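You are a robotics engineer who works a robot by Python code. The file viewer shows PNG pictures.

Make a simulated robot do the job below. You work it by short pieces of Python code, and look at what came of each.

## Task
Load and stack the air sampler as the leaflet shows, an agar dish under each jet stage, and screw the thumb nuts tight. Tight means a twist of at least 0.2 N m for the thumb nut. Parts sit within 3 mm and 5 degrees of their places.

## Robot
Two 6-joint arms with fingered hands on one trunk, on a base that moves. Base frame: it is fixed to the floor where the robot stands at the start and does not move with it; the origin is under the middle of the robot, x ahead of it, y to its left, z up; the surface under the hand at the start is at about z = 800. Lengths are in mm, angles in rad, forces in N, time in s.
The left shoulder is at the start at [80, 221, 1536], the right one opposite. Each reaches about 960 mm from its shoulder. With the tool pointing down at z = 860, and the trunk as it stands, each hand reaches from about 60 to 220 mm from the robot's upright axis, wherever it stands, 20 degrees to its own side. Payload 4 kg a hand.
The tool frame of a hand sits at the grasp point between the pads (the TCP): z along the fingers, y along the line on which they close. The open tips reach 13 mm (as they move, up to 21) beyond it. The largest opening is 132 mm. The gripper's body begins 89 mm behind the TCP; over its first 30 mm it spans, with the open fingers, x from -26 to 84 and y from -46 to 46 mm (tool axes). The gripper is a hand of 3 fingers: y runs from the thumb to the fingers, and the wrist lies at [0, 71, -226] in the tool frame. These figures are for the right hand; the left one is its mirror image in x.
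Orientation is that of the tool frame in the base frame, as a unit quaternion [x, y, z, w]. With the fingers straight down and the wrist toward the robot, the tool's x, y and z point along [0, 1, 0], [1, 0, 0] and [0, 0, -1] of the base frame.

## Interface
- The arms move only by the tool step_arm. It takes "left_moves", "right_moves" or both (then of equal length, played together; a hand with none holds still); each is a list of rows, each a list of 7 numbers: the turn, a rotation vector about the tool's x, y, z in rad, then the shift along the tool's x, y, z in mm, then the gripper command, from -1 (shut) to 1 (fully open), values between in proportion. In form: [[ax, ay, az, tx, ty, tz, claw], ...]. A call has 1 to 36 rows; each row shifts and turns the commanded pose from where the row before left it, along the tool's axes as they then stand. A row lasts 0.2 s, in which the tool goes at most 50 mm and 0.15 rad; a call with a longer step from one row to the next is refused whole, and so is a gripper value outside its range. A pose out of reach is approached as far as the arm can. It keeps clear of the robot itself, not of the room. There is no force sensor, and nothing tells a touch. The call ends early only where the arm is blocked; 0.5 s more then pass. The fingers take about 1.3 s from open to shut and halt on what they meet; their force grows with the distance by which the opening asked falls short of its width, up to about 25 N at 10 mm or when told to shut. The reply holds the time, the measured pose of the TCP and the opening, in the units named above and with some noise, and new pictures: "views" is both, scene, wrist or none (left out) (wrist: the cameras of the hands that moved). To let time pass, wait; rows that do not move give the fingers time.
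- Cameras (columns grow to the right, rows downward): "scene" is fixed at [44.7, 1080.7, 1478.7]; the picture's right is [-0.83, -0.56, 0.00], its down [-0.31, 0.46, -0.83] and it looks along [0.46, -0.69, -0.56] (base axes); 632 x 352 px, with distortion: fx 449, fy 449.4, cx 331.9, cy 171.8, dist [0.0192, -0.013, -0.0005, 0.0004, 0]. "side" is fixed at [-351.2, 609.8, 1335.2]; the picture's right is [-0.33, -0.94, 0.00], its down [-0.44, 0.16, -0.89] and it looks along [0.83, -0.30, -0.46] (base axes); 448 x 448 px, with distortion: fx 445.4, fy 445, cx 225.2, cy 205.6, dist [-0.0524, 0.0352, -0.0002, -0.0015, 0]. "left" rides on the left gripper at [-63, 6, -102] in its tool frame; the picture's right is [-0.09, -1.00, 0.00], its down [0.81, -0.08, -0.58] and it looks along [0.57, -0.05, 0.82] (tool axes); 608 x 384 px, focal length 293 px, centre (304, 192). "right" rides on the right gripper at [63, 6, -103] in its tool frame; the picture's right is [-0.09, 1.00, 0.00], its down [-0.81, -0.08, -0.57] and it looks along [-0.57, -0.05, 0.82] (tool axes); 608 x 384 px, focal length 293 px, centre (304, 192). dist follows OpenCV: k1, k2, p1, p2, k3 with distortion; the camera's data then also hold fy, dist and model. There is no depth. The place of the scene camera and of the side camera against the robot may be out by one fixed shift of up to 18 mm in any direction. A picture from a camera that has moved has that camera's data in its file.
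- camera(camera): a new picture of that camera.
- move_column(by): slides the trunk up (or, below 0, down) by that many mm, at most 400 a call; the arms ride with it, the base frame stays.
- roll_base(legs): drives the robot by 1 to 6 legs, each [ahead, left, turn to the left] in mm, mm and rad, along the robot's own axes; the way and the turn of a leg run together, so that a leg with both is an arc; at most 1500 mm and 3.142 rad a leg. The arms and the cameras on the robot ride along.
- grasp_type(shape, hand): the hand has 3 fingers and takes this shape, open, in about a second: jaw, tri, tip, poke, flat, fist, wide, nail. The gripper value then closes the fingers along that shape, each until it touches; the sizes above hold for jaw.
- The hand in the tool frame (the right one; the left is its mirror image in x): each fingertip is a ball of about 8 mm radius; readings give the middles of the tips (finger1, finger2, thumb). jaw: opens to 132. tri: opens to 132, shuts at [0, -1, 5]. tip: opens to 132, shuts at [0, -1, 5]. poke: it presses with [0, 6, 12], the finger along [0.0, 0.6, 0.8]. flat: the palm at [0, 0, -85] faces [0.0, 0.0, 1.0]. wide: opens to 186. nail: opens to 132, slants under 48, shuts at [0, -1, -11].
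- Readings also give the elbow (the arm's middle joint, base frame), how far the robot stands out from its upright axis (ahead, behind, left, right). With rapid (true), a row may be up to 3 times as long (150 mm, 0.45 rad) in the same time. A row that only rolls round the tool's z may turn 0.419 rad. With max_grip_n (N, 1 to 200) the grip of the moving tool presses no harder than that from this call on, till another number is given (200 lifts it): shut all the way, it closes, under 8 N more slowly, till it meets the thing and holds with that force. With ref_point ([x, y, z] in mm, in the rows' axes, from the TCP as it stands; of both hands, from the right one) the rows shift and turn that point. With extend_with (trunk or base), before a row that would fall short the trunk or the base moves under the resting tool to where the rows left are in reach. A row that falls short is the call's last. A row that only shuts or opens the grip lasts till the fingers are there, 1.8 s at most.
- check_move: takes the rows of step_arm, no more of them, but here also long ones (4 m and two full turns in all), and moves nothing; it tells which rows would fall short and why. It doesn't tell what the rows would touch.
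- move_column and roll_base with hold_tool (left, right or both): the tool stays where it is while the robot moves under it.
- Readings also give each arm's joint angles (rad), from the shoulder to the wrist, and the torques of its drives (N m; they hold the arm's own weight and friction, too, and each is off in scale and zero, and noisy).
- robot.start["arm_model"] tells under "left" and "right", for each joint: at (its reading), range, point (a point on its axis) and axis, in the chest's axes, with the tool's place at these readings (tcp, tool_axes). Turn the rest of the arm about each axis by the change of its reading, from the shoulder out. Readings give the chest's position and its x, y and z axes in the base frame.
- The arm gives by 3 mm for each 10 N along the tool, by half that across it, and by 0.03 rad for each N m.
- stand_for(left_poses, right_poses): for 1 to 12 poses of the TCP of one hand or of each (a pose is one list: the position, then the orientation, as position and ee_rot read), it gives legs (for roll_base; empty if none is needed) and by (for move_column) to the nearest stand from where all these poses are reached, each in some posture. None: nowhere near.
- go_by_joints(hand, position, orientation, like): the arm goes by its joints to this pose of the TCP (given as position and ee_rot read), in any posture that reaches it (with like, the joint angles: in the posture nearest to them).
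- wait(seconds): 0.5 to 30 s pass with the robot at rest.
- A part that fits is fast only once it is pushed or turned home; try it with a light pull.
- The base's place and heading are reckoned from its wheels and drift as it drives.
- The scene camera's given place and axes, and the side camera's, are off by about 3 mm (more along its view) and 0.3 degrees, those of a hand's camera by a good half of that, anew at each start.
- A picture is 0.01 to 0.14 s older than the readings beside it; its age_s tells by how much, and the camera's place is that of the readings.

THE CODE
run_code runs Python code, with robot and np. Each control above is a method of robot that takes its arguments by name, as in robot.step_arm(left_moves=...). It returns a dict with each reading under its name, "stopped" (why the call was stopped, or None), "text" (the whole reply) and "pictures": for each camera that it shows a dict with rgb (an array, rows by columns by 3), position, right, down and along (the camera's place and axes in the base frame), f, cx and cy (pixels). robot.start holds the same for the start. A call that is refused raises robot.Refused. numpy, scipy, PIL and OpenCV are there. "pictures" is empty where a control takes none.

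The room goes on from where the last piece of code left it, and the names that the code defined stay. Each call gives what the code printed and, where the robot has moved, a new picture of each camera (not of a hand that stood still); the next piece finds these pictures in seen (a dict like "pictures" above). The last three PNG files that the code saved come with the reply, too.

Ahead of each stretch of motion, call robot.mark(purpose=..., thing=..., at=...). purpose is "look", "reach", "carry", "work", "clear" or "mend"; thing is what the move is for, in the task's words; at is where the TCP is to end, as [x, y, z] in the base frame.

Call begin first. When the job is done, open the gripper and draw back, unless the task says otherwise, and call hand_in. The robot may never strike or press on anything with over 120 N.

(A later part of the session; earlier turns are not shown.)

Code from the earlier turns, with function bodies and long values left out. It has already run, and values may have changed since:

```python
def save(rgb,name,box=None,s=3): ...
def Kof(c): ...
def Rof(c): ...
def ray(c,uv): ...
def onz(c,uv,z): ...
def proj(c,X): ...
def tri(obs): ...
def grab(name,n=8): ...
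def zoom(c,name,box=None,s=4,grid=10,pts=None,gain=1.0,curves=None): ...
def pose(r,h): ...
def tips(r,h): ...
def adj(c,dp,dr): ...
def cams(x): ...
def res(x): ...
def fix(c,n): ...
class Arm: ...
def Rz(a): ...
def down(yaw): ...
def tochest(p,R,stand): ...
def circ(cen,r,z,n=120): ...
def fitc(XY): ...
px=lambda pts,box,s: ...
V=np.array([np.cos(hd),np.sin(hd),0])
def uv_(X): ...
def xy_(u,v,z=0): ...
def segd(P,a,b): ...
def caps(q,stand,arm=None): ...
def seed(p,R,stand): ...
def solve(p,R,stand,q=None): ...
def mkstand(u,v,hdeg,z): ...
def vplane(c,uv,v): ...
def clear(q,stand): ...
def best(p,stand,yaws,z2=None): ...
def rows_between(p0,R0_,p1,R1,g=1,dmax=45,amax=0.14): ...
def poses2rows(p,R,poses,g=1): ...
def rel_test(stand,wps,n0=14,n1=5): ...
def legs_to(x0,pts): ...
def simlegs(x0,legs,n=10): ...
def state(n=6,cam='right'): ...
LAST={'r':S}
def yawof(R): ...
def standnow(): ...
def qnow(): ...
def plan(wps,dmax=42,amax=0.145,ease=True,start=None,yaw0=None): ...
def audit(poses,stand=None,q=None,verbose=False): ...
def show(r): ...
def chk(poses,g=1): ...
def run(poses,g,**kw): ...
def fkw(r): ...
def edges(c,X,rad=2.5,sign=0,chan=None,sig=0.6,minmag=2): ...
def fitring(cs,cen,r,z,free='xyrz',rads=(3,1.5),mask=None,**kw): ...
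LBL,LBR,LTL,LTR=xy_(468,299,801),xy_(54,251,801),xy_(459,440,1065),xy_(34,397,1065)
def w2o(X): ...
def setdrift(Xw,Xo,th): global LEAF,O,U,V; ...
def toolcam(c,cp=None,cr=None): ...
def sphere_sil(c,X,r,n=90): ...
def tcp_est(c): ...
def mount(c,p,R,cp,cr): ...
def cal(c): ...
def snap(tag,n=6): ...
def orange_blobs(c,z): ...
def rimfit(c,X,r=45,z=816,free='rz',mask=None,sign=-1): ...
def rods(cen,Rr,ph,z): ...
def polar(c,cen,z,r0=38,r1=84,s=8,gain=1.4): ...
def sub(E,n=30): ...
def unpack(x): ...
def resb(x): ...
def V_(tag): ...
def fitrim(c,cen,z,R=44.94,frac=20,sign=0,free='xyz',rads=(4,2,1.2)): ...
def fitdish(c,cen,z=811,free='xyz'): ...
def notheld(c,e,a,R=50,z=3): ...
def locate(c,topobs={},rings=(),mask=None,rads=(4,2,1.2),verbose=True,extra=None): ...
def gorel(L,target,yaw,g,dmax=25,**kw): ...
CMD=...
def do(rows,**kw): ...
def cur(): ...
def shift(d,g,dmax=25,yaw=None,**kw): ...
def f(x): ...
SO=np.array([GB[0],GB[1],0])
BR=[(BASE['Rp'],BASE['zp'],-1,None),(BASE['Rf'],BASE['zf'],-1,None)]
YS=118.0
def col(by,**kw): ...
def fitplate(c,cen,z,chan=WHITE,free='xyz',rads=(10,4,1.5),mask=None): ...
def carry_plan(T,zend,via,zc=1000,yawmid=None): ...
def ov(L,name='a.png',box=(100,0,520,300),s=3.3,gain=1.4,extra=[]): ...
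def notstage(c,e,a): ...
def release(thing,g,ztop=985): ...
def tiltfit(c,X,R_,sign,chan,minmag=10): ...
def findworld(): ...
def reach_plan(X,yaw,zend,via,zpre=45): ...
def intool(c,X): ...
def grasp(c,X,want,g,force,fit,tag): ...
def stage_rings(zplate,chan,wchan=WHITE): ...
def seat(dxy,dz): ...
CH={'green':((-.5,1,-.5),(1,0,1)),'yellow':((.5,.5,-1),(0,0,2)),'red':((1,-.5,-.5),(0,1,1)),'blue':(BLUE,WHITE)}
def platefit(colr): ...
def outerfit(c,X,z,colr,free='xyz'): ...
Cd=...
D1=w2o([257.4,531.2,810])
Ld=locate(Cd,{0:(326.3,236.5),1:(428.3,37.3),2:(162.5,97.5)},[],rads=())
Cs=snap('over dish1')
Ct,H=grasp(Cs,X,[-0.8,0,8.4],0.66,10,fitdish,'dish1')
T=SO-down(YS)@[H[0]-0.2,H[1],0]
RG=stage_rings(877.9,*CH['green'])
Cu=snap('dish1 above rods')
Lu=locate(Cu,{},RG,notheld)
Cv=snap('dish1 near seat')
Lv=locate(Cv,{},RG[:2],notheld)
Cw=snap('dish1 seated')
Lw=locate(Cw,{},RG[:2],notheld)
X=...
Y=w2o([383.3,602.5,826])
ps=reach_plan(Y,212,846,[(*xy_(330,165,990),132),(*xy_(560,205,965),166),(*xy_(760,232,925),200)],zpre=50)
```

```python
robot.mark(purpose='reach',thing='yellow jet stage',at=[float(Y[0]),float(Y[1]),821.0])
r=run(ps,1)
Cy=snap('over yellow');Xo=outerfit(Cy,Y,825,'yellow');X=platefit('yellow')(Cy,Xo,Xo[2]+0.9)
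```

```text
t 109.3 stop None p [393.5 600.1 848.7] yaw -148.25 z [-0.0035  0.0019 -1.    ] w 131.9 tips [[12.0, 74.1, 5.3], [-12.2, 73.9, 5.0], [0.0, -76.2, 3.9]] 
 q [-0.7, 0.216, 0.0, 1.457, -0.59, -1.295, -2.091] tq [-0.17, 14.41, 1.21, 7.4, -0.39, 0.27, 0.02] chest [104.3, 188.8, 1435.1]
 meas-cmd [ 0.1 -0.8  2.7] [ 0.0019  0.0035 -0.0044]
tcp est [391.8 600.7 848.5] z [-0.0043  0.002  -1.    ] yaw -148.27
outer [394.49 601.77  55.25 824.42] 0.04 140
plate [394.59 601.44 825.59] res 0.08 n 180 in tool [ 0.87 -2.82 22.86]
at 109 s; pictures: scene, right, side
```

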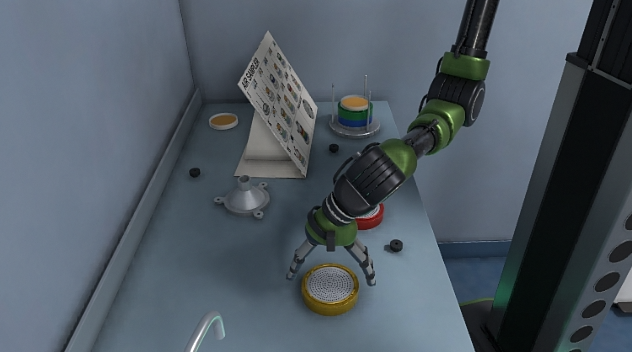

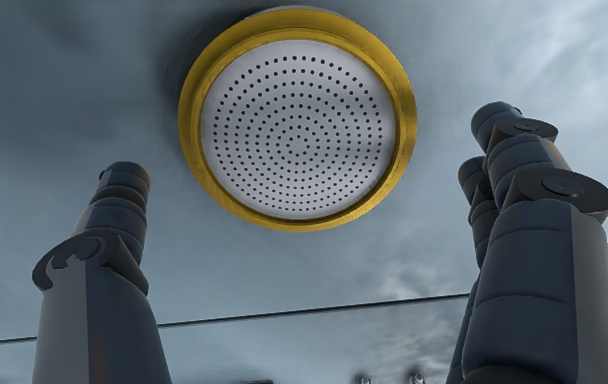

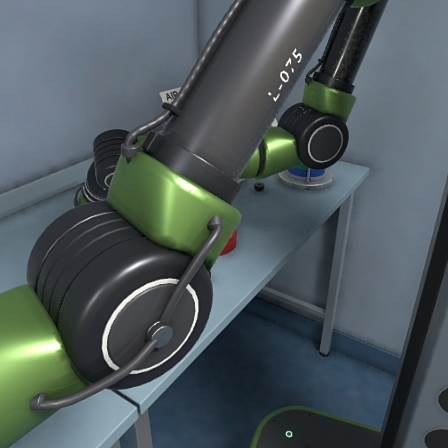

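```python
Cz,H=grasp(Cy,X,[-0.9,0,-4.8],1,20,platefit('yellow'),'yellow')
assert 100<LAST['r']['right_width']<108
T=SO-down(YS)@[H[0]-0.4,H[1],0]
ps=carry_plan(T,980,[(*xy_(770,235,910),201),(*xy_(560,205,972),166),(*xy_(370,172,996),136)],zc=997);audit(ps);chk(ps,-1)
robot.mark(purpose='carry',thing='yellow jet stage',at=[float(T[0]),float(T[1]),897.0])
r=run(ps,-1)
Ca=snap('yellow above rods');La=locate(Ca,{},BR[1:],notstage);X=platefit('yellow')(La,La['tp'],La['tp'][2]+5);ov(Ca,'b.png')
assert np.linalg.norm(La['tp']-Ca['tp'])<3 and np.hypot(*(X-SO)[:2])<4
r=shift([SO[0]-X[0],SO[1]-X[1],914-X[2]],-1,dmax=28,yaw=YS)
Cb=snap('yellow near seat');Lb=locate(Cb,{},BR[1:],notstage);X=platefit('yellow')(Lb,Lb['tp'],Lb['tp'][2]+5);print(X-SO);tiltfit(Lb,X,45.03,-1,CH['yellow'][1])
ov(Lb,extra=[(55.25,877)],box=(0,0,608,330),s=2.3)
```

```text
t 110.6 stop None p [396.4 602.2 820.3] yaw -148.25 z [-0.0025  0.0037 -1.    ] w 131.9 tips [[12.0, 74.1, 5.3], [-12.2, 73.9, 5.0], [0.0, -76.2, 3.9]] 
 q [-0.691, 0.222, 0.0, 1.37, -0.602, -1.22, -2.049] tq [-0.08, 14.19, 1.02, 7.12, -0.33, 0.22, 0.02] chest [104.3, 188.9, 1435.0]
 meas-cmd [-0.3  1.5  1.3] [ 0.0032  0.0017 -0.0033]
tcp est [395.8 601.9 820.9] z [-0.005   0.0036 -1.    ] yaw -148.30
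plate [394.44 601.73 826.13] res 0.05 n 180 in tool [-0.6   1.24 -5.23]
centre colour [113. 119. 127.]
t 112.5 stop None p [396.5 602.2 820.1] yaw -148.25 z [-0.0052  0.0029 -1.    ] w 103.6 tips [[11.9, 59.9, 6.4], [-12.0, 59.6, 5.4], [0.4, -59.0, 4.2]] 
 q [-0.691, 0.222, 0.0, 1.37, -0.6, -1.22, -2.049] tq [-0.2, 15.6, 0.91, 7.68, -0.29, 0.17, 0.01] chest [104.4, 189.0, 1435.0]
 meas-cmd [-0.1  1.1  0.8] [ 0.0016  0.004  -0.0025]
tcp est [395.9 601.9 820.7] z [-0.0067  0.0029 -1.    ] yaw -148.30
plate [394.54 601.96 826.23] res 0.06 n 180 in tool [-0.84  1.13 -5.54]
n 19 margin 0.18 leaflet 109 wall 115 ikerr 0.000 q_end [ 0.99 -0.02  2.14 -0.55 -1.65 -2.38]
every row is in reach
t 117.0 stop None p [696.1 -10.1 981.1] yaw 118.13 z [ 0.0015  0.0024 -1.    ] w 101.0 tips [[11.7, 59.3, 5.8], [-12.0, 59.6, 5.4], [-0.2, -57.3, 4.1]] 
 q [0.993, -0.017, 0.0, 2.142, -0.541, -1.651, -2.382] tq [-0.64, 9.29, 0.98, 7.4, -0.49, 0.52, 0.18] chest [105.8, 188.1, 1435.5]
 meas-cmd [1.2 0.9 1.1] [ 0.0024 -0.0015  0.0022]
tcp est [696.2 -10.3 981.8] z [-1.0e-04  2.4e-03 -1.0e+00] yaw 118.06
pose corr [-0.84  0.21  0.11  0.01  0.04  0.  ] n [15] med [0.05] tops [] tcp-S [-8.0000e-02 -6.3000e-01  9.8188e+02] z [-1.0e-04  2.4e-03 -1.0e+00]
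plate [696.29  -8.29 987.18] res 0.15 n 178 in tool [-1.63  1.19 -5.3 ]
t 118.3 stop None p [695.3 -11.2 909.2] yaw 118.24 z [ 0.  0. -1.] w 101.0 tips [[11.7, 59.3, 5.8], [-12.0, 59.6, 5.4], [-0.2, -57.3, 4.1]] 
 q [0.995, -0.086, 0.0, 1.988, -0.546, -1.457, -2.271] tq [0.03, 9.46, 0.83, 8.25, -0.58, 0.46, 0.19] chest [105.9, 187.9, 1435.6]
 meas-cmd [0.9 0.8 2.1] [-0.      0.      0.0042]
tcp est [695.  -11.5 908.5] z [ 2.e-04 -5.e-04 -1.e+00] yaw 118.17
pose corr [ 0.   -0.58  0.41 -0.01  0.01 -0.  ] n [23] med [0.03] tops [] tcp-S [-5.1000e-01 -2.6300e+00  9.0889e+02] z [ 2.e-04 -5.e-04 -1.e+00]
plate [695.86 -10.31 914.22] res 0.17 n 177 in tool [-1.62  1.16 -5.33]
[ 3.74661998e-01 -8.43154947e-01  9.14220000e+02]
tilt deg [0.72 0.75] cen [695.8 -10.2 914.7]
at 118 s; pictures: scene, right, side, b.png, a.png
```

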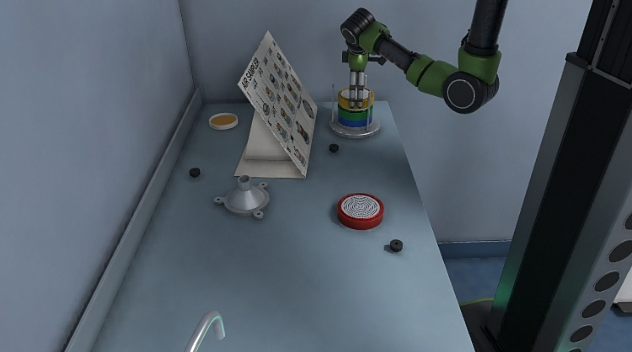

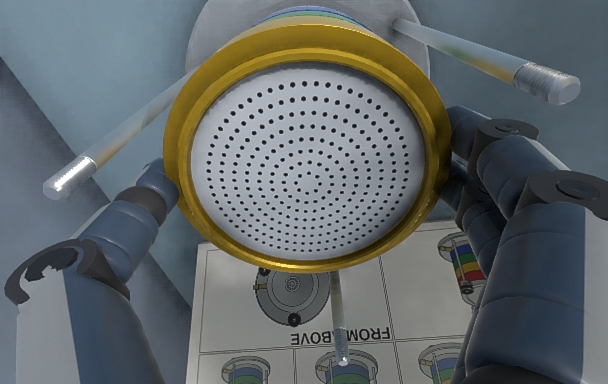

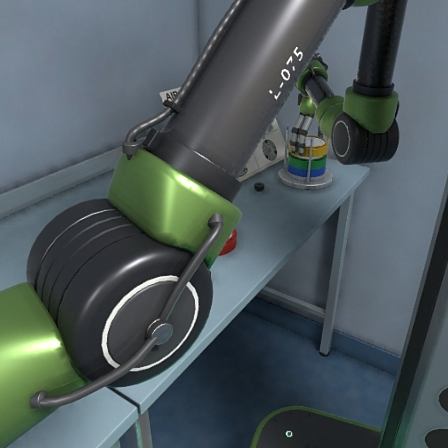

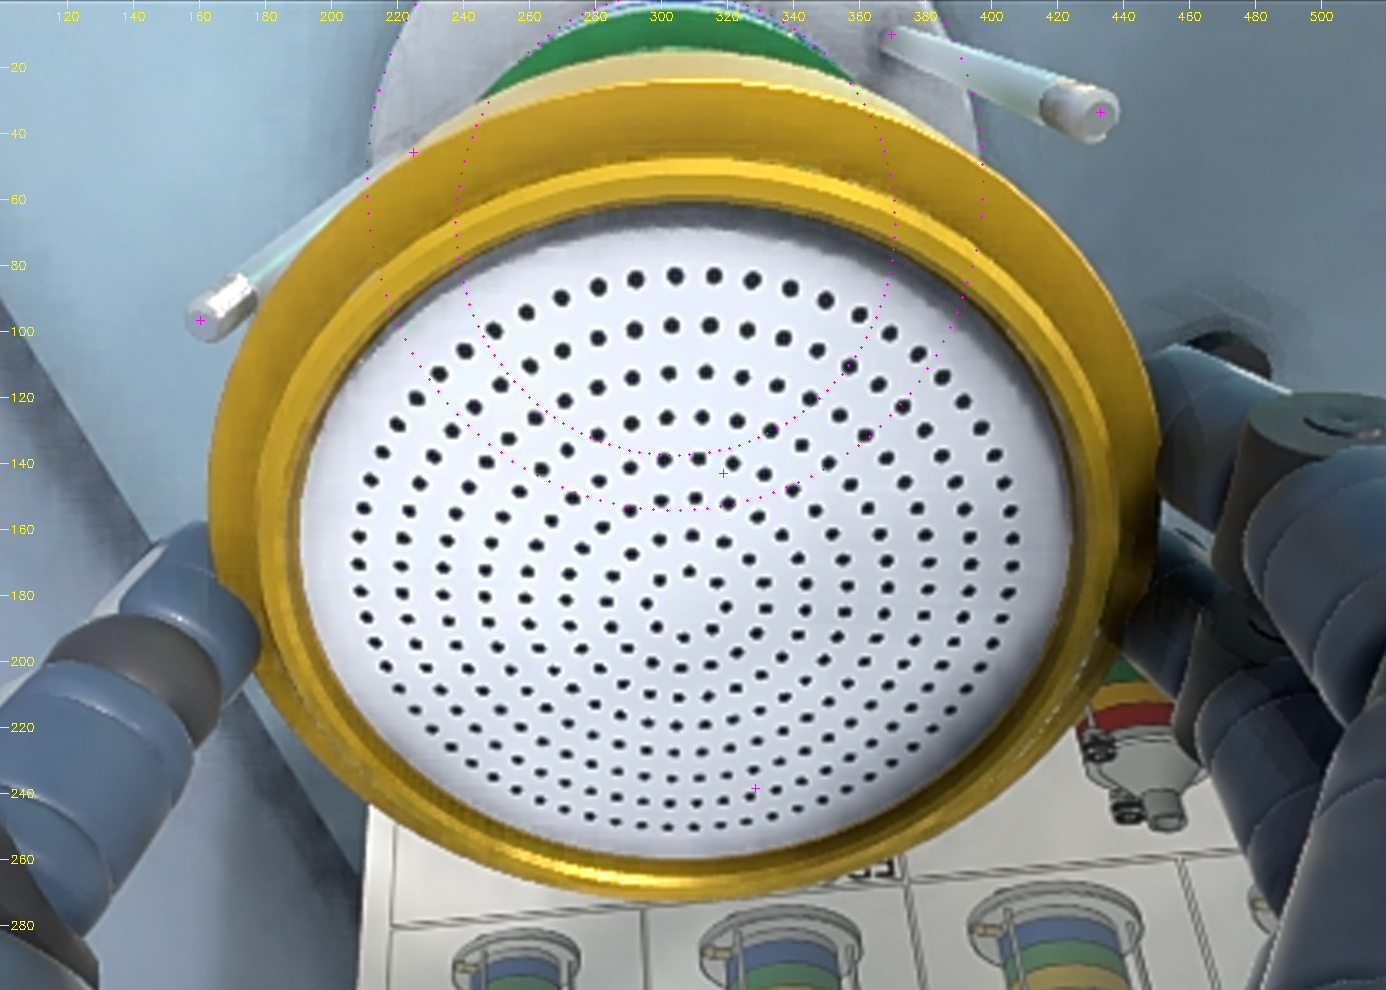

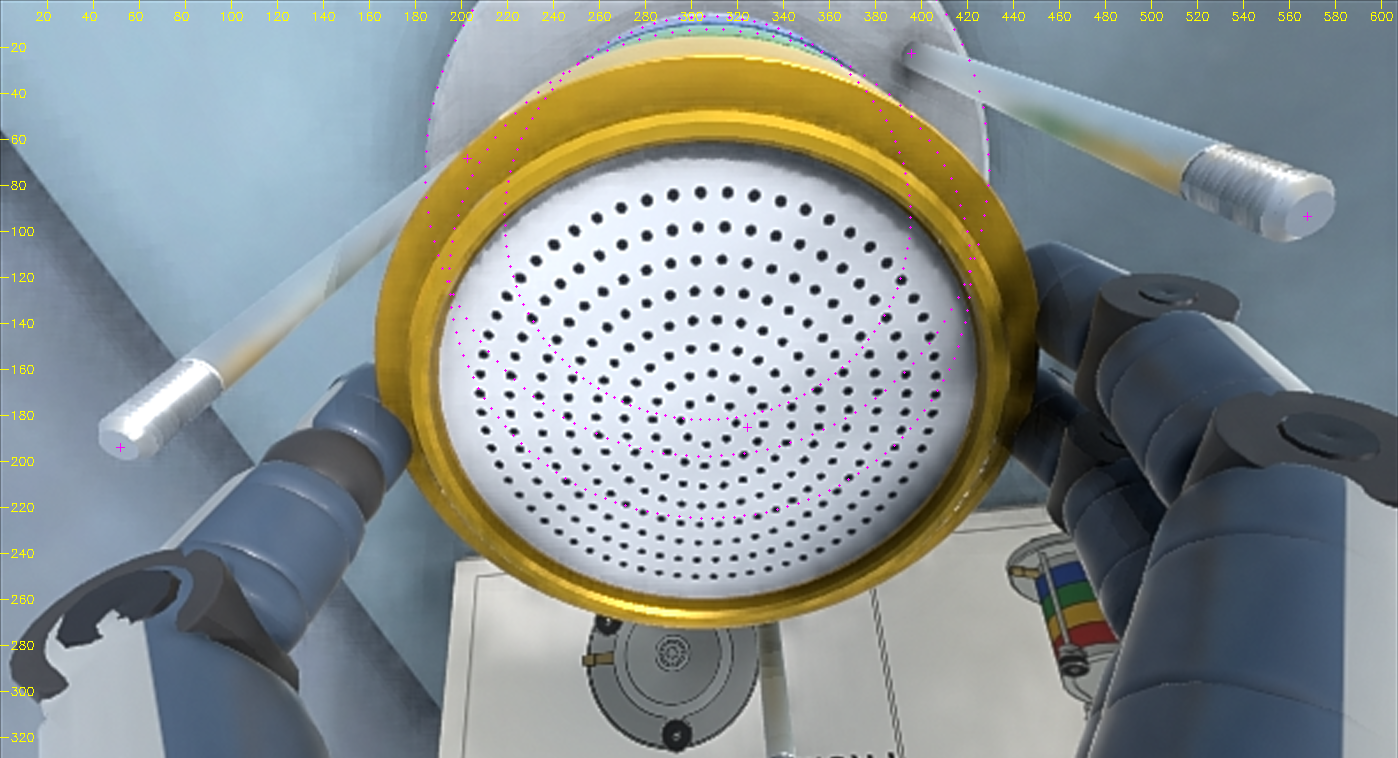

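```python
r=seat(SO[:2]-X[:2],X[2]-901.9+2.2)
Cc=snap('yellow seated');Lc=locate(Cc,{},BR[1:],notstage);X=platefit('yellow')(Lc,Lc['tp'],Lc['tp'][2]+5);print(X-SO);tiltfit(Lc,X,45.03,-1,CH['yellow'][1])
if abs(X[2]-901.9)<1.2 and np.hypot(*(X-SO)[:2])<1.5:
    r=release('yellow jet stage',0.88,ztop=1000)
    Cd=snap('yellow placed');X=platefit('yellow')(Cd,SO,901.9);print(X-SO);tiltfit(Cd,X,45.03,-1,CH['yellow'][1]);outerfit(Cd,X,901,'yellow');ov(Cd,box=(120,0,480,270),s=3.8)
D4=w2o([1064,214.5,810]);x0=LAST['r']['robot x, y, heading'];print(uv_([*x0[:2],0]),np.degrees(x0[2]),uv_(D4))
for u in (610,630):
  for z in (1535,1545,1555):
    s=mkstand(u,-16,np.degrees(x0[2]),z);print(u,z,best([*D4[:2],818],s,range(98,126,4)))
```

```text
t 119.4 stop None p [696.  -10.3 896.3] yaw 118.24 z [ 1.9e-03  5.0e-04 -1.0e+00] w 100.8 tips [[11.7, 59.3, 5.8], [-11.6, 61.4, 5.2], [-0.2, -57.3, 4.1]] 
 q [0.993, -0.091, 0.0, 1.955, -0.546, -1.426, -2.25] tq [0.29, 8.31, 0.37, 5.71, -0.31, 0.3, 0.01] chest [105.5, 187.1, 1436.1]
 meas-cmd [1.7 0.6 3.2] [ 0.0005 -0.0019  0.0031]
tcp est [695.5 -11.  895.9] z [ 0.0017  0.0014 -1.    ] yaw 118.17
pose corr [-0.37  0.11  0.11 -0.    0.01  0.  ] n [27] med [0.03] tops [] tcp-S [-3.8000e-01 -1.4300e+00  8.9601e+02] z [ 0.0017  0.0014 -1.    ]
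plate [695.9   -9.05 902.06] res 0.08 n 180 in tool [-1.58  1.26 -6.05]
[4.14661998e-01 4.16845053e-01 9.02060000e+02]
tilt deg [0.17 0.08] cen [695.9  -9.  902.2]
t 122.2 stop None p [694.6 -12.1 999.5] yaw 118.13 z [ 0.0029 -0.0034 -1.    ] w 122.8 tips [[12.2, 70.1, 4.5], [-11.7, 69.4, 4.7], [0.1, -72.1, 4.3]] 
 q [0.995, 0.002, 0.0, 2.176, -0.548, -1.693, -2.412] tq [-0.15, 10.29, 0.98, 6.46, -0.29, 0.47, 0.07] chest [106.2, 186.8, 1436.0]
 meas-cmd [ 0.3 -1.2 -0.5] [-0.0034 -0.0029  0.0012]
tcp est [ 695.3  -12.3 1000.3] z [ 0.0024 -0.0029 -1.    ] yaw 118.12
plate [696.22 -10.07 902.44] res 0.08 n 180 in tool [-1.76  1.95 97.81]
[ 7.34661998e-01 -6.03154947e-01  9.02440000e+02]
tilt deg [0.7  0.13] cen [696.2 -10.1 902.8]
outer [696.57 -10.03  55.25 900.81] 0.0 140
[ 688. -231.    0.] 48.586821027093805 [140. 554. 810.]
610 1535 [(98, 0.41, 33, 24), (102, 0.48, 25, 28), (106, 0.54, 18, 33), (110, 0.59, 13, 37), (114, 0.64, 8, 42), (118, 0.68, 3, 47), (122, 0.71, 0, 52)]
610 1545 [(102, 0.3, 41, 28), (106, 0.41, 30, 33), (110, 0.48, 23, 37), (114, 0.54, 17, 42), (118, 0.59, 11, 47), (122, 0.63, 7, 52)]
610 1555 [(110, 0.3, 38, 37), (114, 0.41, 28, 42), (118, 0.48, 21, 47), (122, 0.53, 15, 52)]
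630 1535 [(102, 0.34, 36, 28), (106, 0.43, 27, 33), (110, 0.5, 19, 37), (114, 0.56, 14, 42), (118, 0.6, 8, 47), (122, 0.65, 4, 52)]
630 1545 [(110, 0.34, 33, 37), (114, 0.43, 24, 42), (118, 0.5, 18, 47), (122, 0.55, 12, 52)]
630 1555 [(118, 0.34, 31, 47), (122, 0.42, 23, 52)]
at 122 s; pictures: scene, right, side, a.png
```

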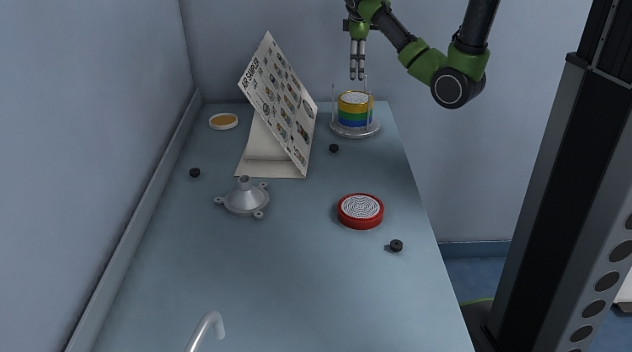

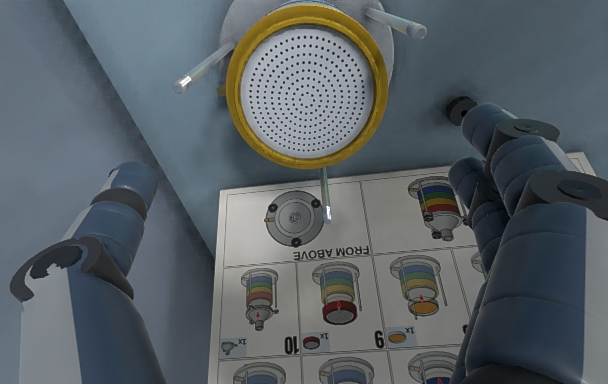

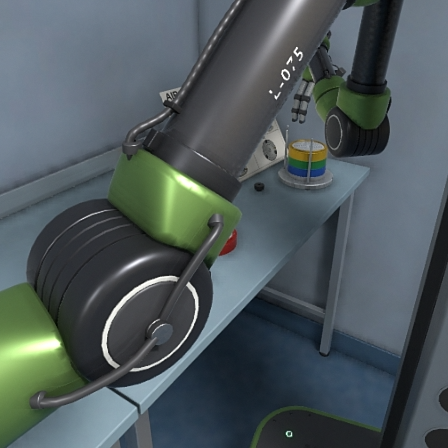

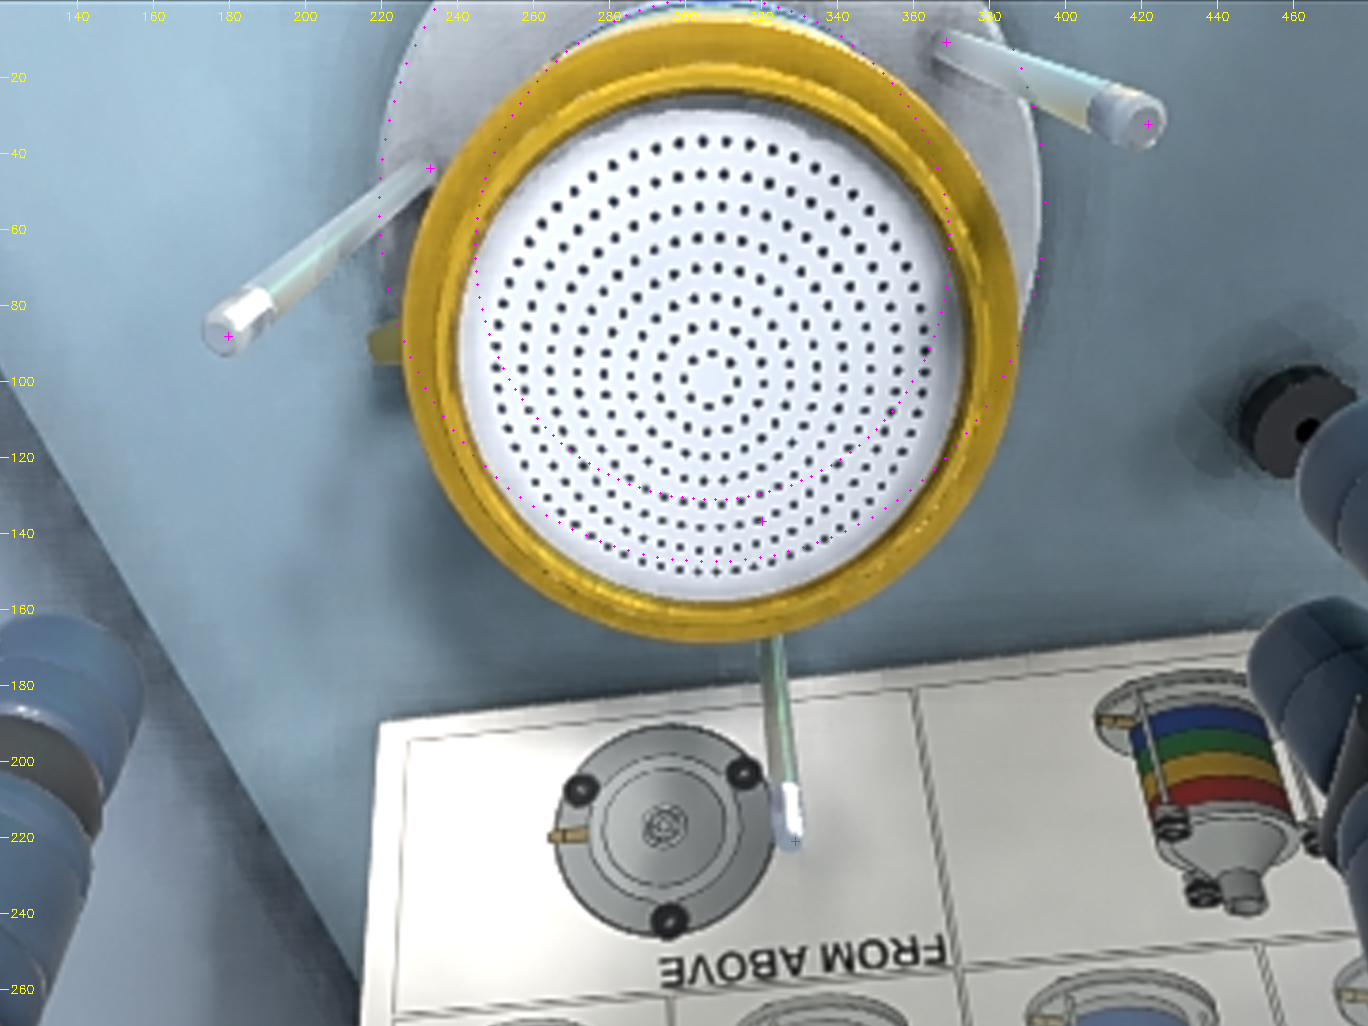

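```python
robot.mark(purpose='reach',thing='agar dish',at=[float(D4[0]),float(D4[1]),818.0])
r=col(112)
def roll(legs,**kw):
    a=LAST['r']['robot x, y, heading'];r=robot.roll_base(legs=legs,**kw);LAST['r']=r;show(r);b=r['robot x, y, heading'];print('base',b,r.get('cut short'))
    if not kw:
        Rr=Rz(b[2]-a[2]);CMD['p']=Rr@(CMD['p']-[a[0],a[1],0])+[b[0],b[1],0];CMD['R']=Rr@CMD['R']
    print(' meas-cmd',(pose(r,'right')[0]-CMD['p']).round(1));return r
xN=list(LAST['r']['robot x, y, heading'])
sC=mkstand(615,-16,np.degrees(xN[2]),1548);legs=legs_to(xN,[sC[:3]]);print(legs)
cl=[tuple(int(v) for v in clear(qnow(),(*x,1548))) for x in simlegs(xN,legs)];print(cl)
assert min(min(c) for c in cl)>25
r=roll(legs)
Ce=snap('at C again');SCe=fix(grab('scene'),'scene');SDe=fix(grab('side'),'side')
zoom(Ce,'a.png',None,2.2,50,gain=1.3,pts=proj(Ce,w2o(np.array([LTR,LBR,[1064,214.5,810]]))))
```

```text
t 124.2 stop None p [ 694.7  -11.5 1110.3] yaw 118.13 z [ 0.0024 -0.0015 -1.    ] w 122.8 tips [[12.2, 70.1, 4.5], [-11.7, 69.4, 4.7], [0.1, -72.1, 4.3]] 
 q [0.993, 0.0, 0.0, 2.175, -0.548, -1.689, -2.41] tq [0.26, 10.32, 1.33, 5.61, -0.41, 0.25, -0.07] chest [106.2, 187.8, 1547.2]
 meas-cmd [ 0.4 -0.3 -1.6]
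[[193.54980316655028, -119.18663741181759, 0.0]]
[(237, 107), (217, 100), (198, 93), (178, 86), (159, 78), (140, 71), (120, 64), (101, 56), (81, 49), (62, 42), (43, 35)]
t 126.8 stop None p [ 916.2   52.5 1111. ] yaw 118.02 z [ 0.0024 -0.0015 -1.    ] w 122.8 tips [[12.2, 70.1, 4.5], [-11.7, 69.4, 4.7], [0.1, -72.1, 4.3]] 
 q [0.995, 0.002, 0.0, 2.175, -0.548, -1.691, -2.412] tq [-0.1, 9.49, 1.04, 6.33, -0.53, 0.31, 0.08] chest [325.7, 250.7, 1546.9]
base [324.0, 251.1, 0.849] None
 meas-cmd [ 5.2 -3.9 -0.9]
tcp est [ 915.9   51.3 1111.1] z [ 0.0027 -0.0022 -1.    ] yaw 118.04
at 127 s; pictures: scene, right, left, side, a.png
```

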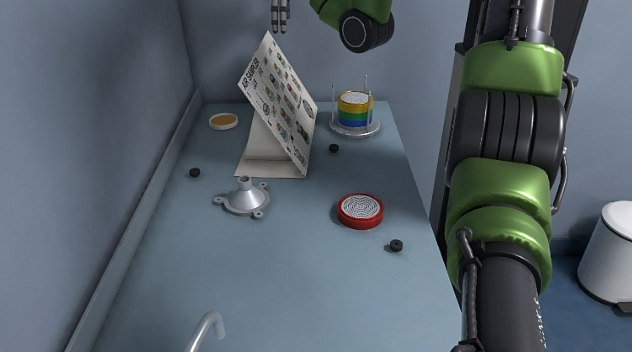

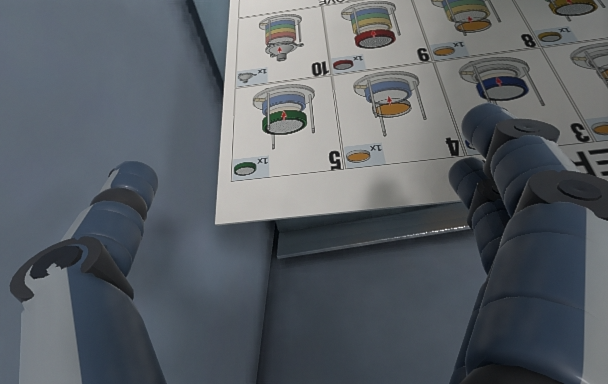

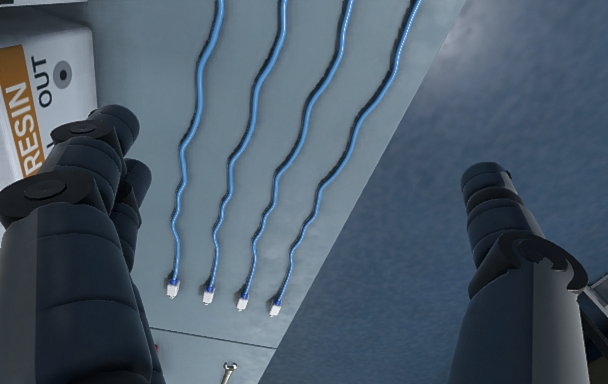

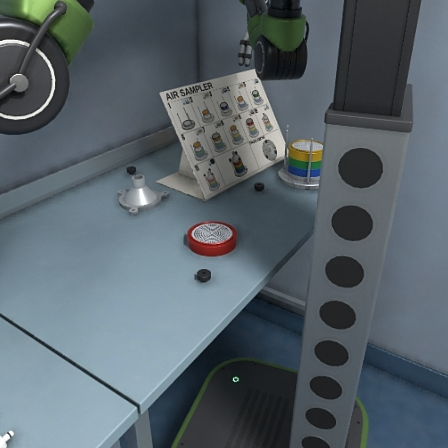

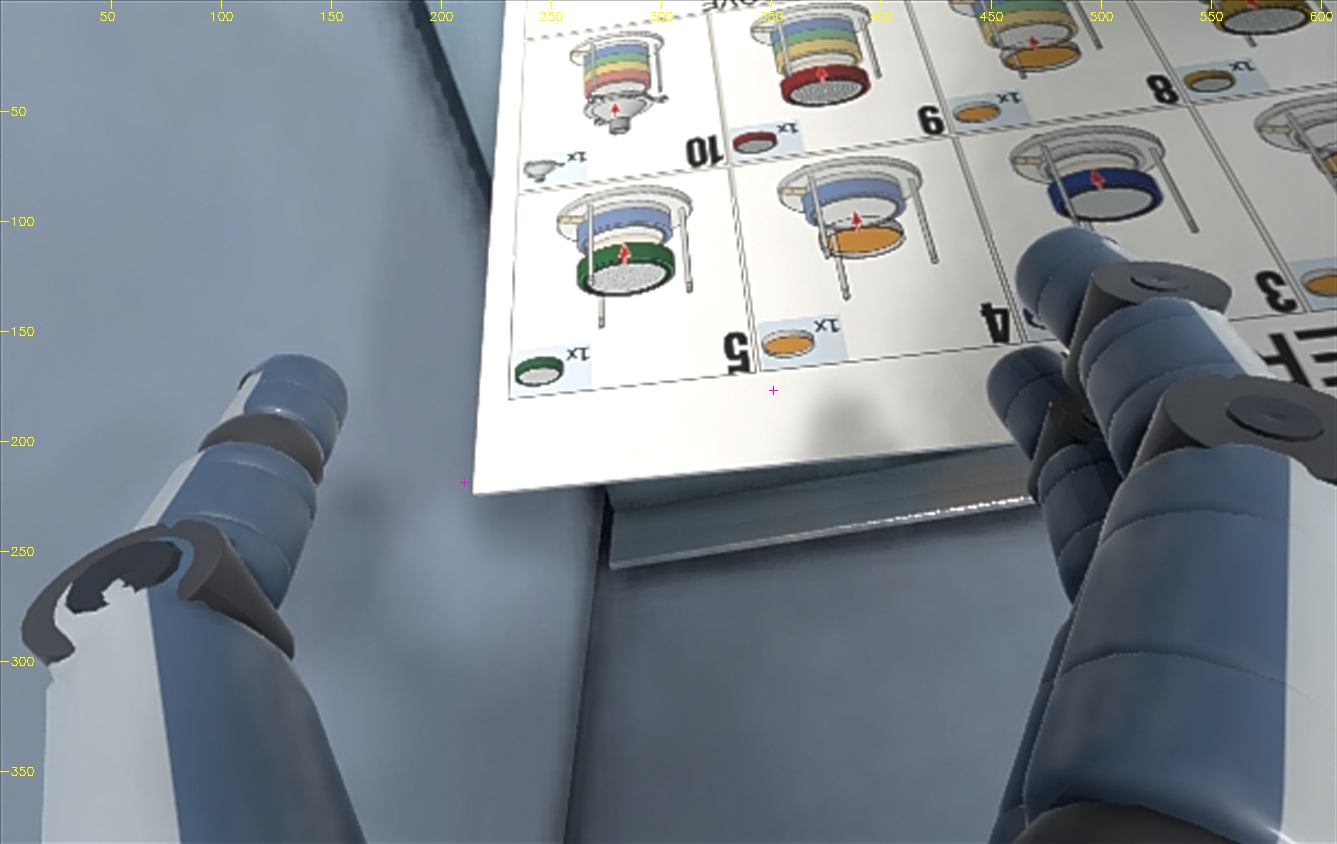

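```python
CMD['p']=Ce['tp'].copy()
dc=onz(Ce,(214.5,223.8),1065)-w2o(LTR);print(dc)
D4=w2o([1064,214.5,810])+[dc[0]*.6,dc[1]*.6,0]
ps=plan([(*xy_(132,470,1113),122),(*(D4[:2]-8*V[:2]),1060,119),(*D4[:2],950,114),(*D4[:2],842,111)],dmax=44);audit(ps+[(np.array([*D4[:2],818]),down(111))],verbose=True);chk(ps+[(np.array([*D4[:2],818]),down(111))])
```

```text
[3.24746418e+00 3.36767652e+00 2.27373675e-13]
[ 113.  368. 1112.] 119 [ 0.94  0.03  2.15 -0.57 -1.71 -2.39] 0.0 29 40
[ 121.  407. 1113.] 121 [ 0.86  0.09  2.08 -0.59 -1.72 -2.35] 0.0 16 48
[ 128.  447. 1113.] 122 [ 0.79  0.16  1.99 -0.61 -1.74 -2.3 ] 0.0 31 55
[ 134.  486. 1110.] 122 [ 0.73  0.23  1.88 -0.64 -1.74 -2.24] 0.0 60 61
[ 138.  522. 1093.] 121 [ 0.68  0.29  1.75 -0.65 -1.71 -2.14] 0.0 88 65
[ 141.  548. 1063.] 119 [ 0.65  0.33  1.6  -0.66 -1.65 -2.04] 0.0 100 54
[ 141.  554. 1023.] 117 [ 0.65  0.33  1.48 -0.67 -1.58 -1.93] 0.0 76 46
[141. 556. 983.] 115 [ 0.64  0.33  1.36 -0.68 -1.51 -1.83] 0.0 61 42
[141. 557. 943.] 114 [ 0.64  0.35  1.22 -0.69 -1.43 -1.73] 0.0 62 39
[141. 557. 902.] 112 [ 0.64  0.38  1.06 -0.71 -1.35 -1.62] 0.0 46 38
[141. 557. 862.] 111 [ 0.64  0.43  0.85 -0.74 -1.24 -1.5 ] 0.0 31 36
[141. 557. 842.] 111 [ 0.64  0.48  0.71 -0.76 -1.18 -1.43] 0.0 26 36
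[141. 557. 818.] 111 [ 0.64  0.57  0.46 -0.81 -1.07 -1.31] 0.0 28 36
n 13 margin 0.27 leaflet 17 wall 36 ikerr 0.000 q_end [ 0.64  0.57  0.46 -0.81 -1.07 -1.31]
every row is in reach
at 127 s; pictures: scene, side
```

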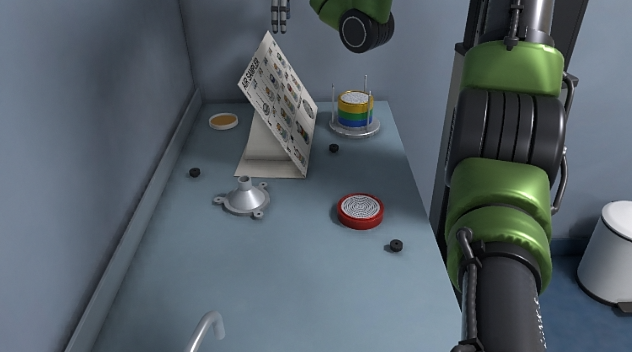

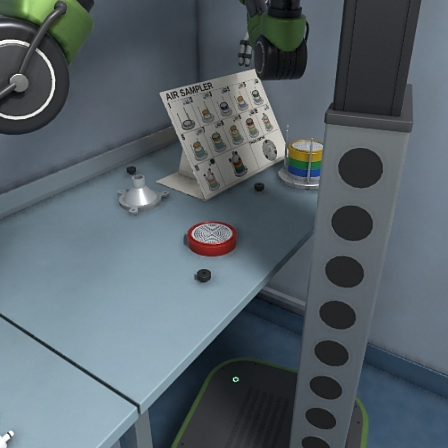

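```python
r=run(ps,0.66)
Cs=snap('over dish4');print(orange_blobs(Cs,810));X=fitdish(Cs,D4,810.2)
```

```text
t 130.1 stop None p [1067.5  199.8  840.7] yaw 110.98 z [-4.e-04  2.e-03 -1.e+00] w 109.4 tips [[12.2, 62.2, 4.8], [-11.7, 63.2, 5.3], [-0.7, -62.9, 3.9]] 
 q [0.649, 0.468, 0.0, 0.723, -0.754, -1.173, -1.44] tq [-0.56, 19.01, 1.55, 6.44, -0.44, -0.29, 0.0] chest [327.7, 251.4, 1547.8]
 meas-cmd [ 0.8  0.8 -1.3] [ 0.002   0.0004 -0.0004]
tcp est [1067.5  198.9  840.7] z [ 9.0e-04  1.8e-03 -1.0e+00] yaw 110.98
[(1065.4, 197.6, 41.8, 21798)]
agar [1065.89  197.89  809.33] res 0.06 n 153 in tool [ 1.93 -0.42 31.38]
at 130 s; pictures: scene, right, side
```

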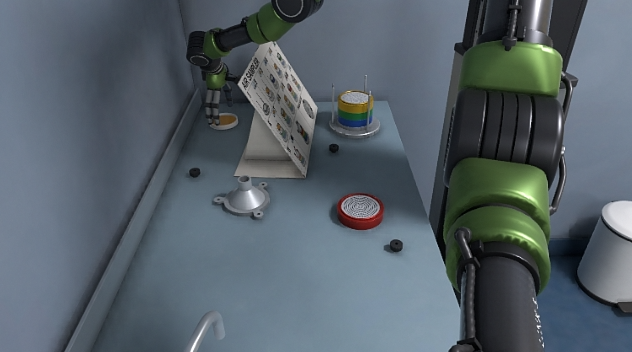

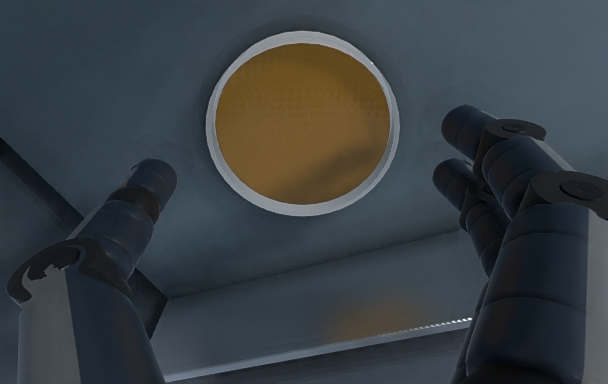

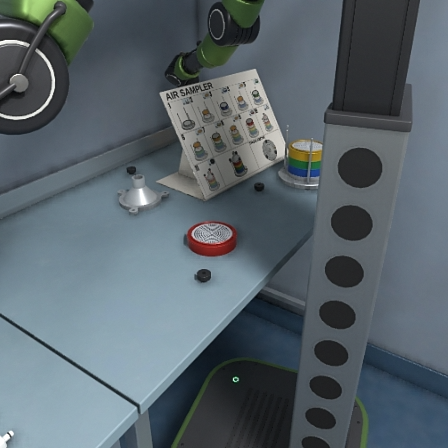

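```python
Ct,H=grasp(Cs,X,[-0.8,0,8.4],0.66,10,fitdish,'dish4')
assert 79<LAST['r']['right_width']<86
p=cur()[0]
ps=plan([(p[0],p[1],850,111),(p[0],p[1],960,114),(*(p[:2]-14*V[:2]),1122,119)],dmax=40);audit(ps);chk(ps,-1)
robot.mark(purpose='carry',thing='agar dish',at=[float(SO[0]),float(SO[1]),918.0])
r=run(ps,-1)
Cc=snap('dish4 lifted');X=fitdish(Cc,Cc['tp'],Cc['tp'][2]-8.4)
assert np.linalg.norm(intool(Cc,X)-H)<2
x0=LAST['r']['robot x, y, heading'];legs=legs_to(x0,[xN]);print(legs,[tuple(int(v) for v in clear(qnow(),(*x,1548))) for x in simlegs(x0,legs)])
r=roll(legs)
Cd=snap('back at N');CMD['p']=Cd['tp'].copy()
zoom(Cd,'a.png',None,2.2,50,gain=1.3,pts=proj(Cd,w2o(np.array([LTR,LBR]))))
```

```text
t 131.1 stop None p [1066.4  198.9  818. ] yaw 110.98 z [-4.e-04  2.e-03 -1.e+00] w 109.4 tips [[12.2, 62.2, 4.8], [-11.7, 63.2, 5.3], [-0.7, -62.9, 3.9]] 
 q [0.649, 0.532, 0.0, 0.536, -0.794, -1.086, -1.346] tq [0.91, 18.35, 0.43, 5.83, -0.36, -0.18, 0.05] chest [327.7, 251.4, 1547.8]
 meas-cmd [ 1.9  1.1 -0.7] [ 0.0015  0.0003 -0.0003]
tcp est [1066.4  198.9  818.1] z [ 4.0e-04  3.2e-03 -1.0e+00] yaw 111.00
agar [1066.06  197.99  808.78] res 0.06 n 139 in tool [ 0.69 -0.71  9.32]
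centre colour [116.  87.  45.]
t 132.9 stop None p [1066.1  198.8  817.8] yaw 110.98 z [-4.e-04  2.e-03 -1.e+00] w 81.7 tips [[11.7, 49.3, 5.3], [-12.0, 49.6, 5.3], [0.4, -50.0, 4.3]] 
 q [0.649, 0.532, 0.0, 0.536, -0.794, -1.086, -1.346] tq [-0.09, 19.42, 1.4, 4.82, -0.33, -0.29, 0.12] chest [327.7, 251.4, 1547.8]
 meas-cmd [ 1.1  0.7 -0.7] [ 0.0011  0.0002 -0.0002]
tcp est [1066.2  198.8  817.9] z [ 1.e-04  3.e-03 -1.e+00] yaw 111.00
agar [1066.07  199.27  808.61] res 0.06 n 127 in tool [-0.07  0.48  9.28]
n 9 margin 0.23 leaflet 24 wall 38 ikerr 0.000 q_end [ 0.66  0.36  1.73 -0.68 -1.78 -2.14]
every row is in reach
t 135.3 stop None p [1053.3  192.  1123.5] yaw 119.07 z [ 0.002  -0.0077 -1.    ] w 81.5 tips [[11.7, 49.3, 5.3], [-12.0, 49.6, 5.3], [0.4, -50.0, 4.3]] 
 q [0.66, 0.356, 0.0, 1.744, -0.679, -1.78, -2.149] tq [-0.45, 17.48, 0.46, 6.66, -0.51, 0.12, 0.07] chest [327.5, 251.3, 1547.8]
 meas-cmd [-0.6  1.9  1.5] [-0.0077 -0.002   0.0013]
tcp est [1053.8  192.1 1123.7] z [ 0.0024 -0.0064 -1.    ] yaw 119.05
agar [1054.06  192.27 1114.43] res 0.08 n 141 in tool [-0.33  0.08  9.27]
[[-193.5176255067915, 117.94991690678545, 0.0010000000000000009]] [(113, 67), (93, 76), (74, 83), (56, 90), (41, 97), (31, 105), (28, 112), (34, 119), (46, 126), (62, 133), (81, 141)]
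t 137.9 stop None p [ 835.1  127.1 1122. ] yaw 119.18 z [-9.0e-04 -4.4e-03 -1.0e+00] w 81.5 tips [[11.7, 49.3, 5.3], [-12.0, 49.6, 5.3], [0.4, -50.0, 4.3]] 
 q [0.661, 0.358, 0.0, 1.742, -0.675, -1.78, -2.147] tq [0.38, 16.41, 1.52, 6.59, -0.3, 0.12, -0.02] chest [109.4, 186.8, 1547.5]
base [107.8, 185.0, 0.84] None
 meas-cmd [-2.   7.7 -0.4]
tcp est [ 835.8  126.4 1122.2] z [-4.0e-04 -4.4e-03 -1.0e+00] yaw 119.20
at 138 s; pictures: scene, right, left, side, a.png
```

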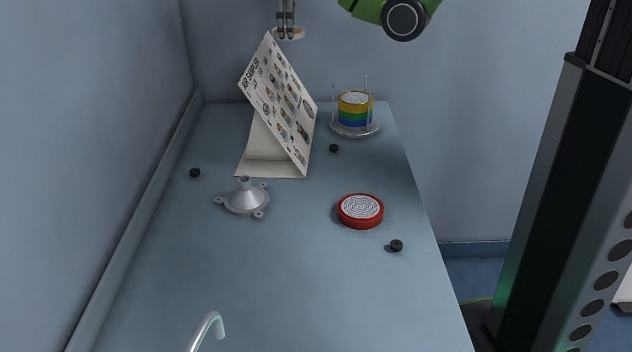

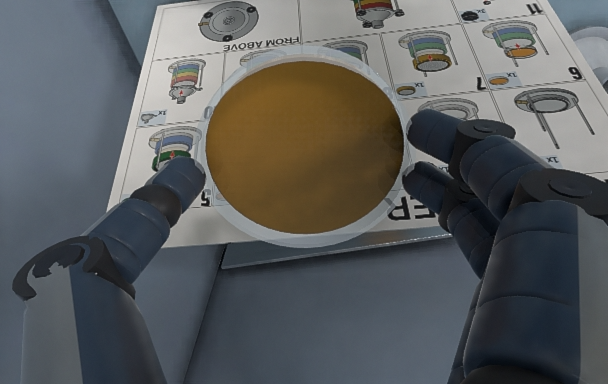

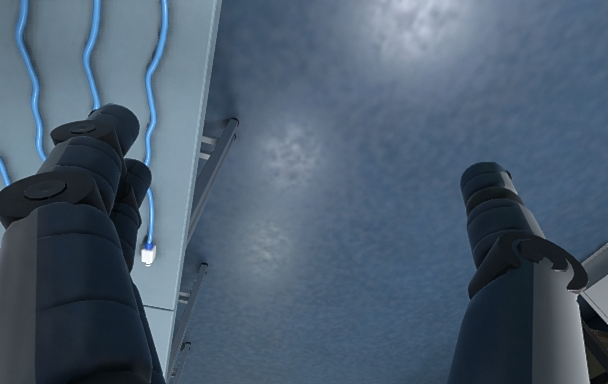

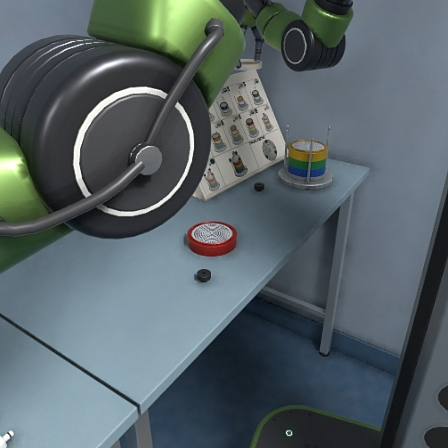

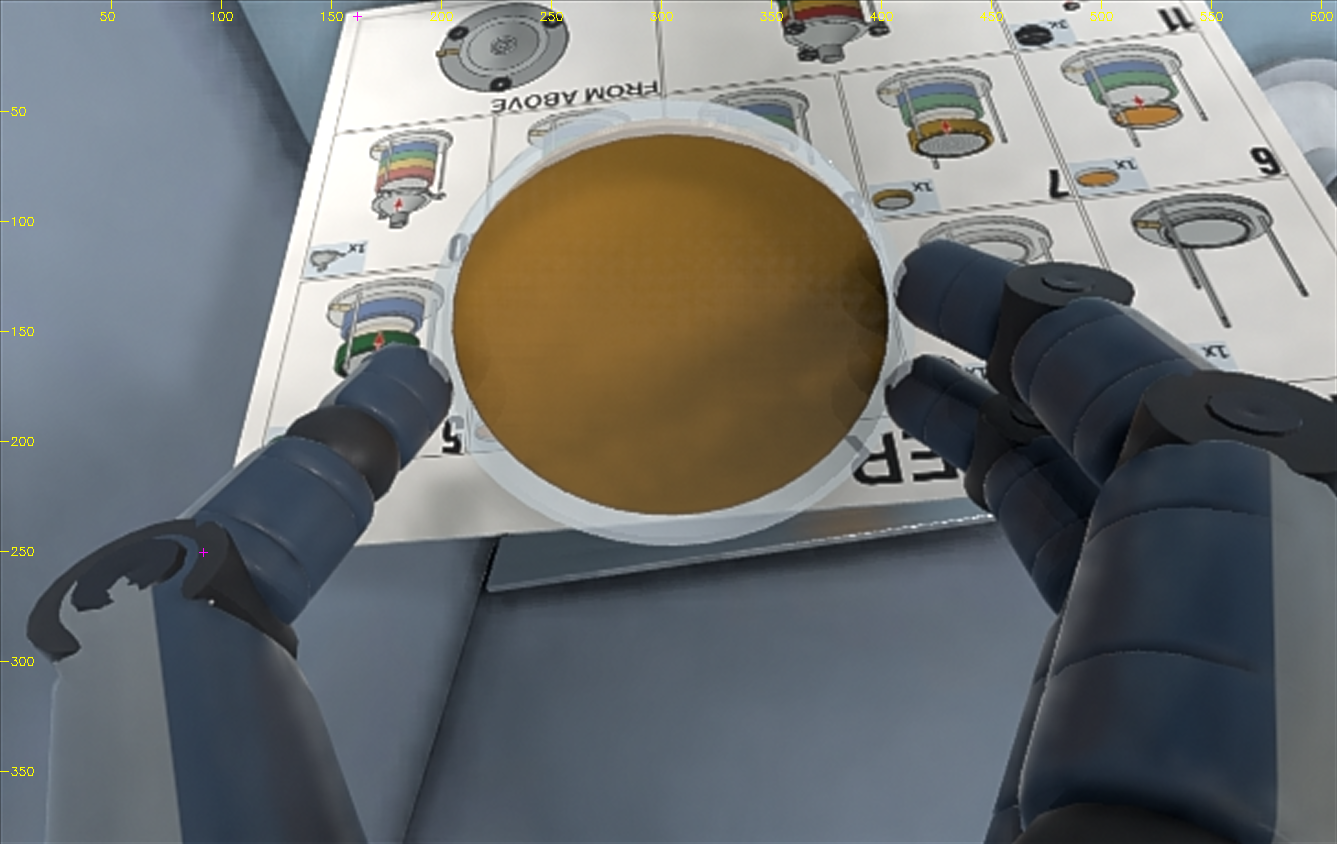

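```python
T=SO-down(YS)@[-0.3,0.1,0];p=cur()[0]
ps=plan([(*((p[:2]+T[:2])/2),1090,118.5),(T[0],T[1],1052,YS)],dmax=44);audit(ps);chk(ps,-1)
r=run(ps,-1)
Ce=snap('dish4 high');r=col(-74)
Cu=snap('dish4 above rods');ov(Cu,extra=[(55.25,901)]);ov(Ce,'b.png',extra=[(55.25,901)])
```

```text
n 6 margin 0.23 leaflet 89 wall 115 ikerr 0.000 q_end [ 0.98 -0.07  2.07 -0.55 -1.55 -2.31]
every row is in reach
t 140.2 stop None p [ 694.2  -11.  1053.6] yaw 118.60 z [ 0.0044 -0.001  -1.    ] w 81.4 tips [[11.7, 49.3, 5.3], [-12.0, 49.6, 5.3], [0.4, -50.0, 4.3]] 
 q [0.99, -0.073, 0.0, 2.075, -0.541, -1.538, -2.323] tq [0.39, 9.83, 0.75, 7.0, -0.28, 0.53, 0.1] chest [107.2, 185.1, 1546.9]
 meas-cmd [-1.1 -1.3  1.6] [-0.001  -0.0044  0.0105]
tcp est [ 694.6  -11.7 1053.5] z [ 4.4e-03 -9.0e-04 -1.0e+00] yaw 118.57
t 141.5 stop None p [694.5 -13.3 980.1] yaw 118.60 z [ 6.3e-03 -5.0e-04 -1.0e+00] w 81.4 tips [[11.7, 49.3, 5.3], [-12.0, 49.6, 5.3], [0.4, -50.0, 4.3]] 
 q [0.993, -0.073, 0.0, 2.07, -0.539, -1.531, -2.323] tq [0.83, 8.58, 1.3, 6.76, -0.43, 0.5, 0.12] chest [107.0, 185.7, 1475.0]
 meas-cmd [-0.5 -3.3  1.7]
tcp est [694.7 -12.9 979.7] z [ 0.005  -0.0014 -1.    ] yaw 118.66
at 142 s; pictures: scene, right, left, side, a.png, b.png
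```

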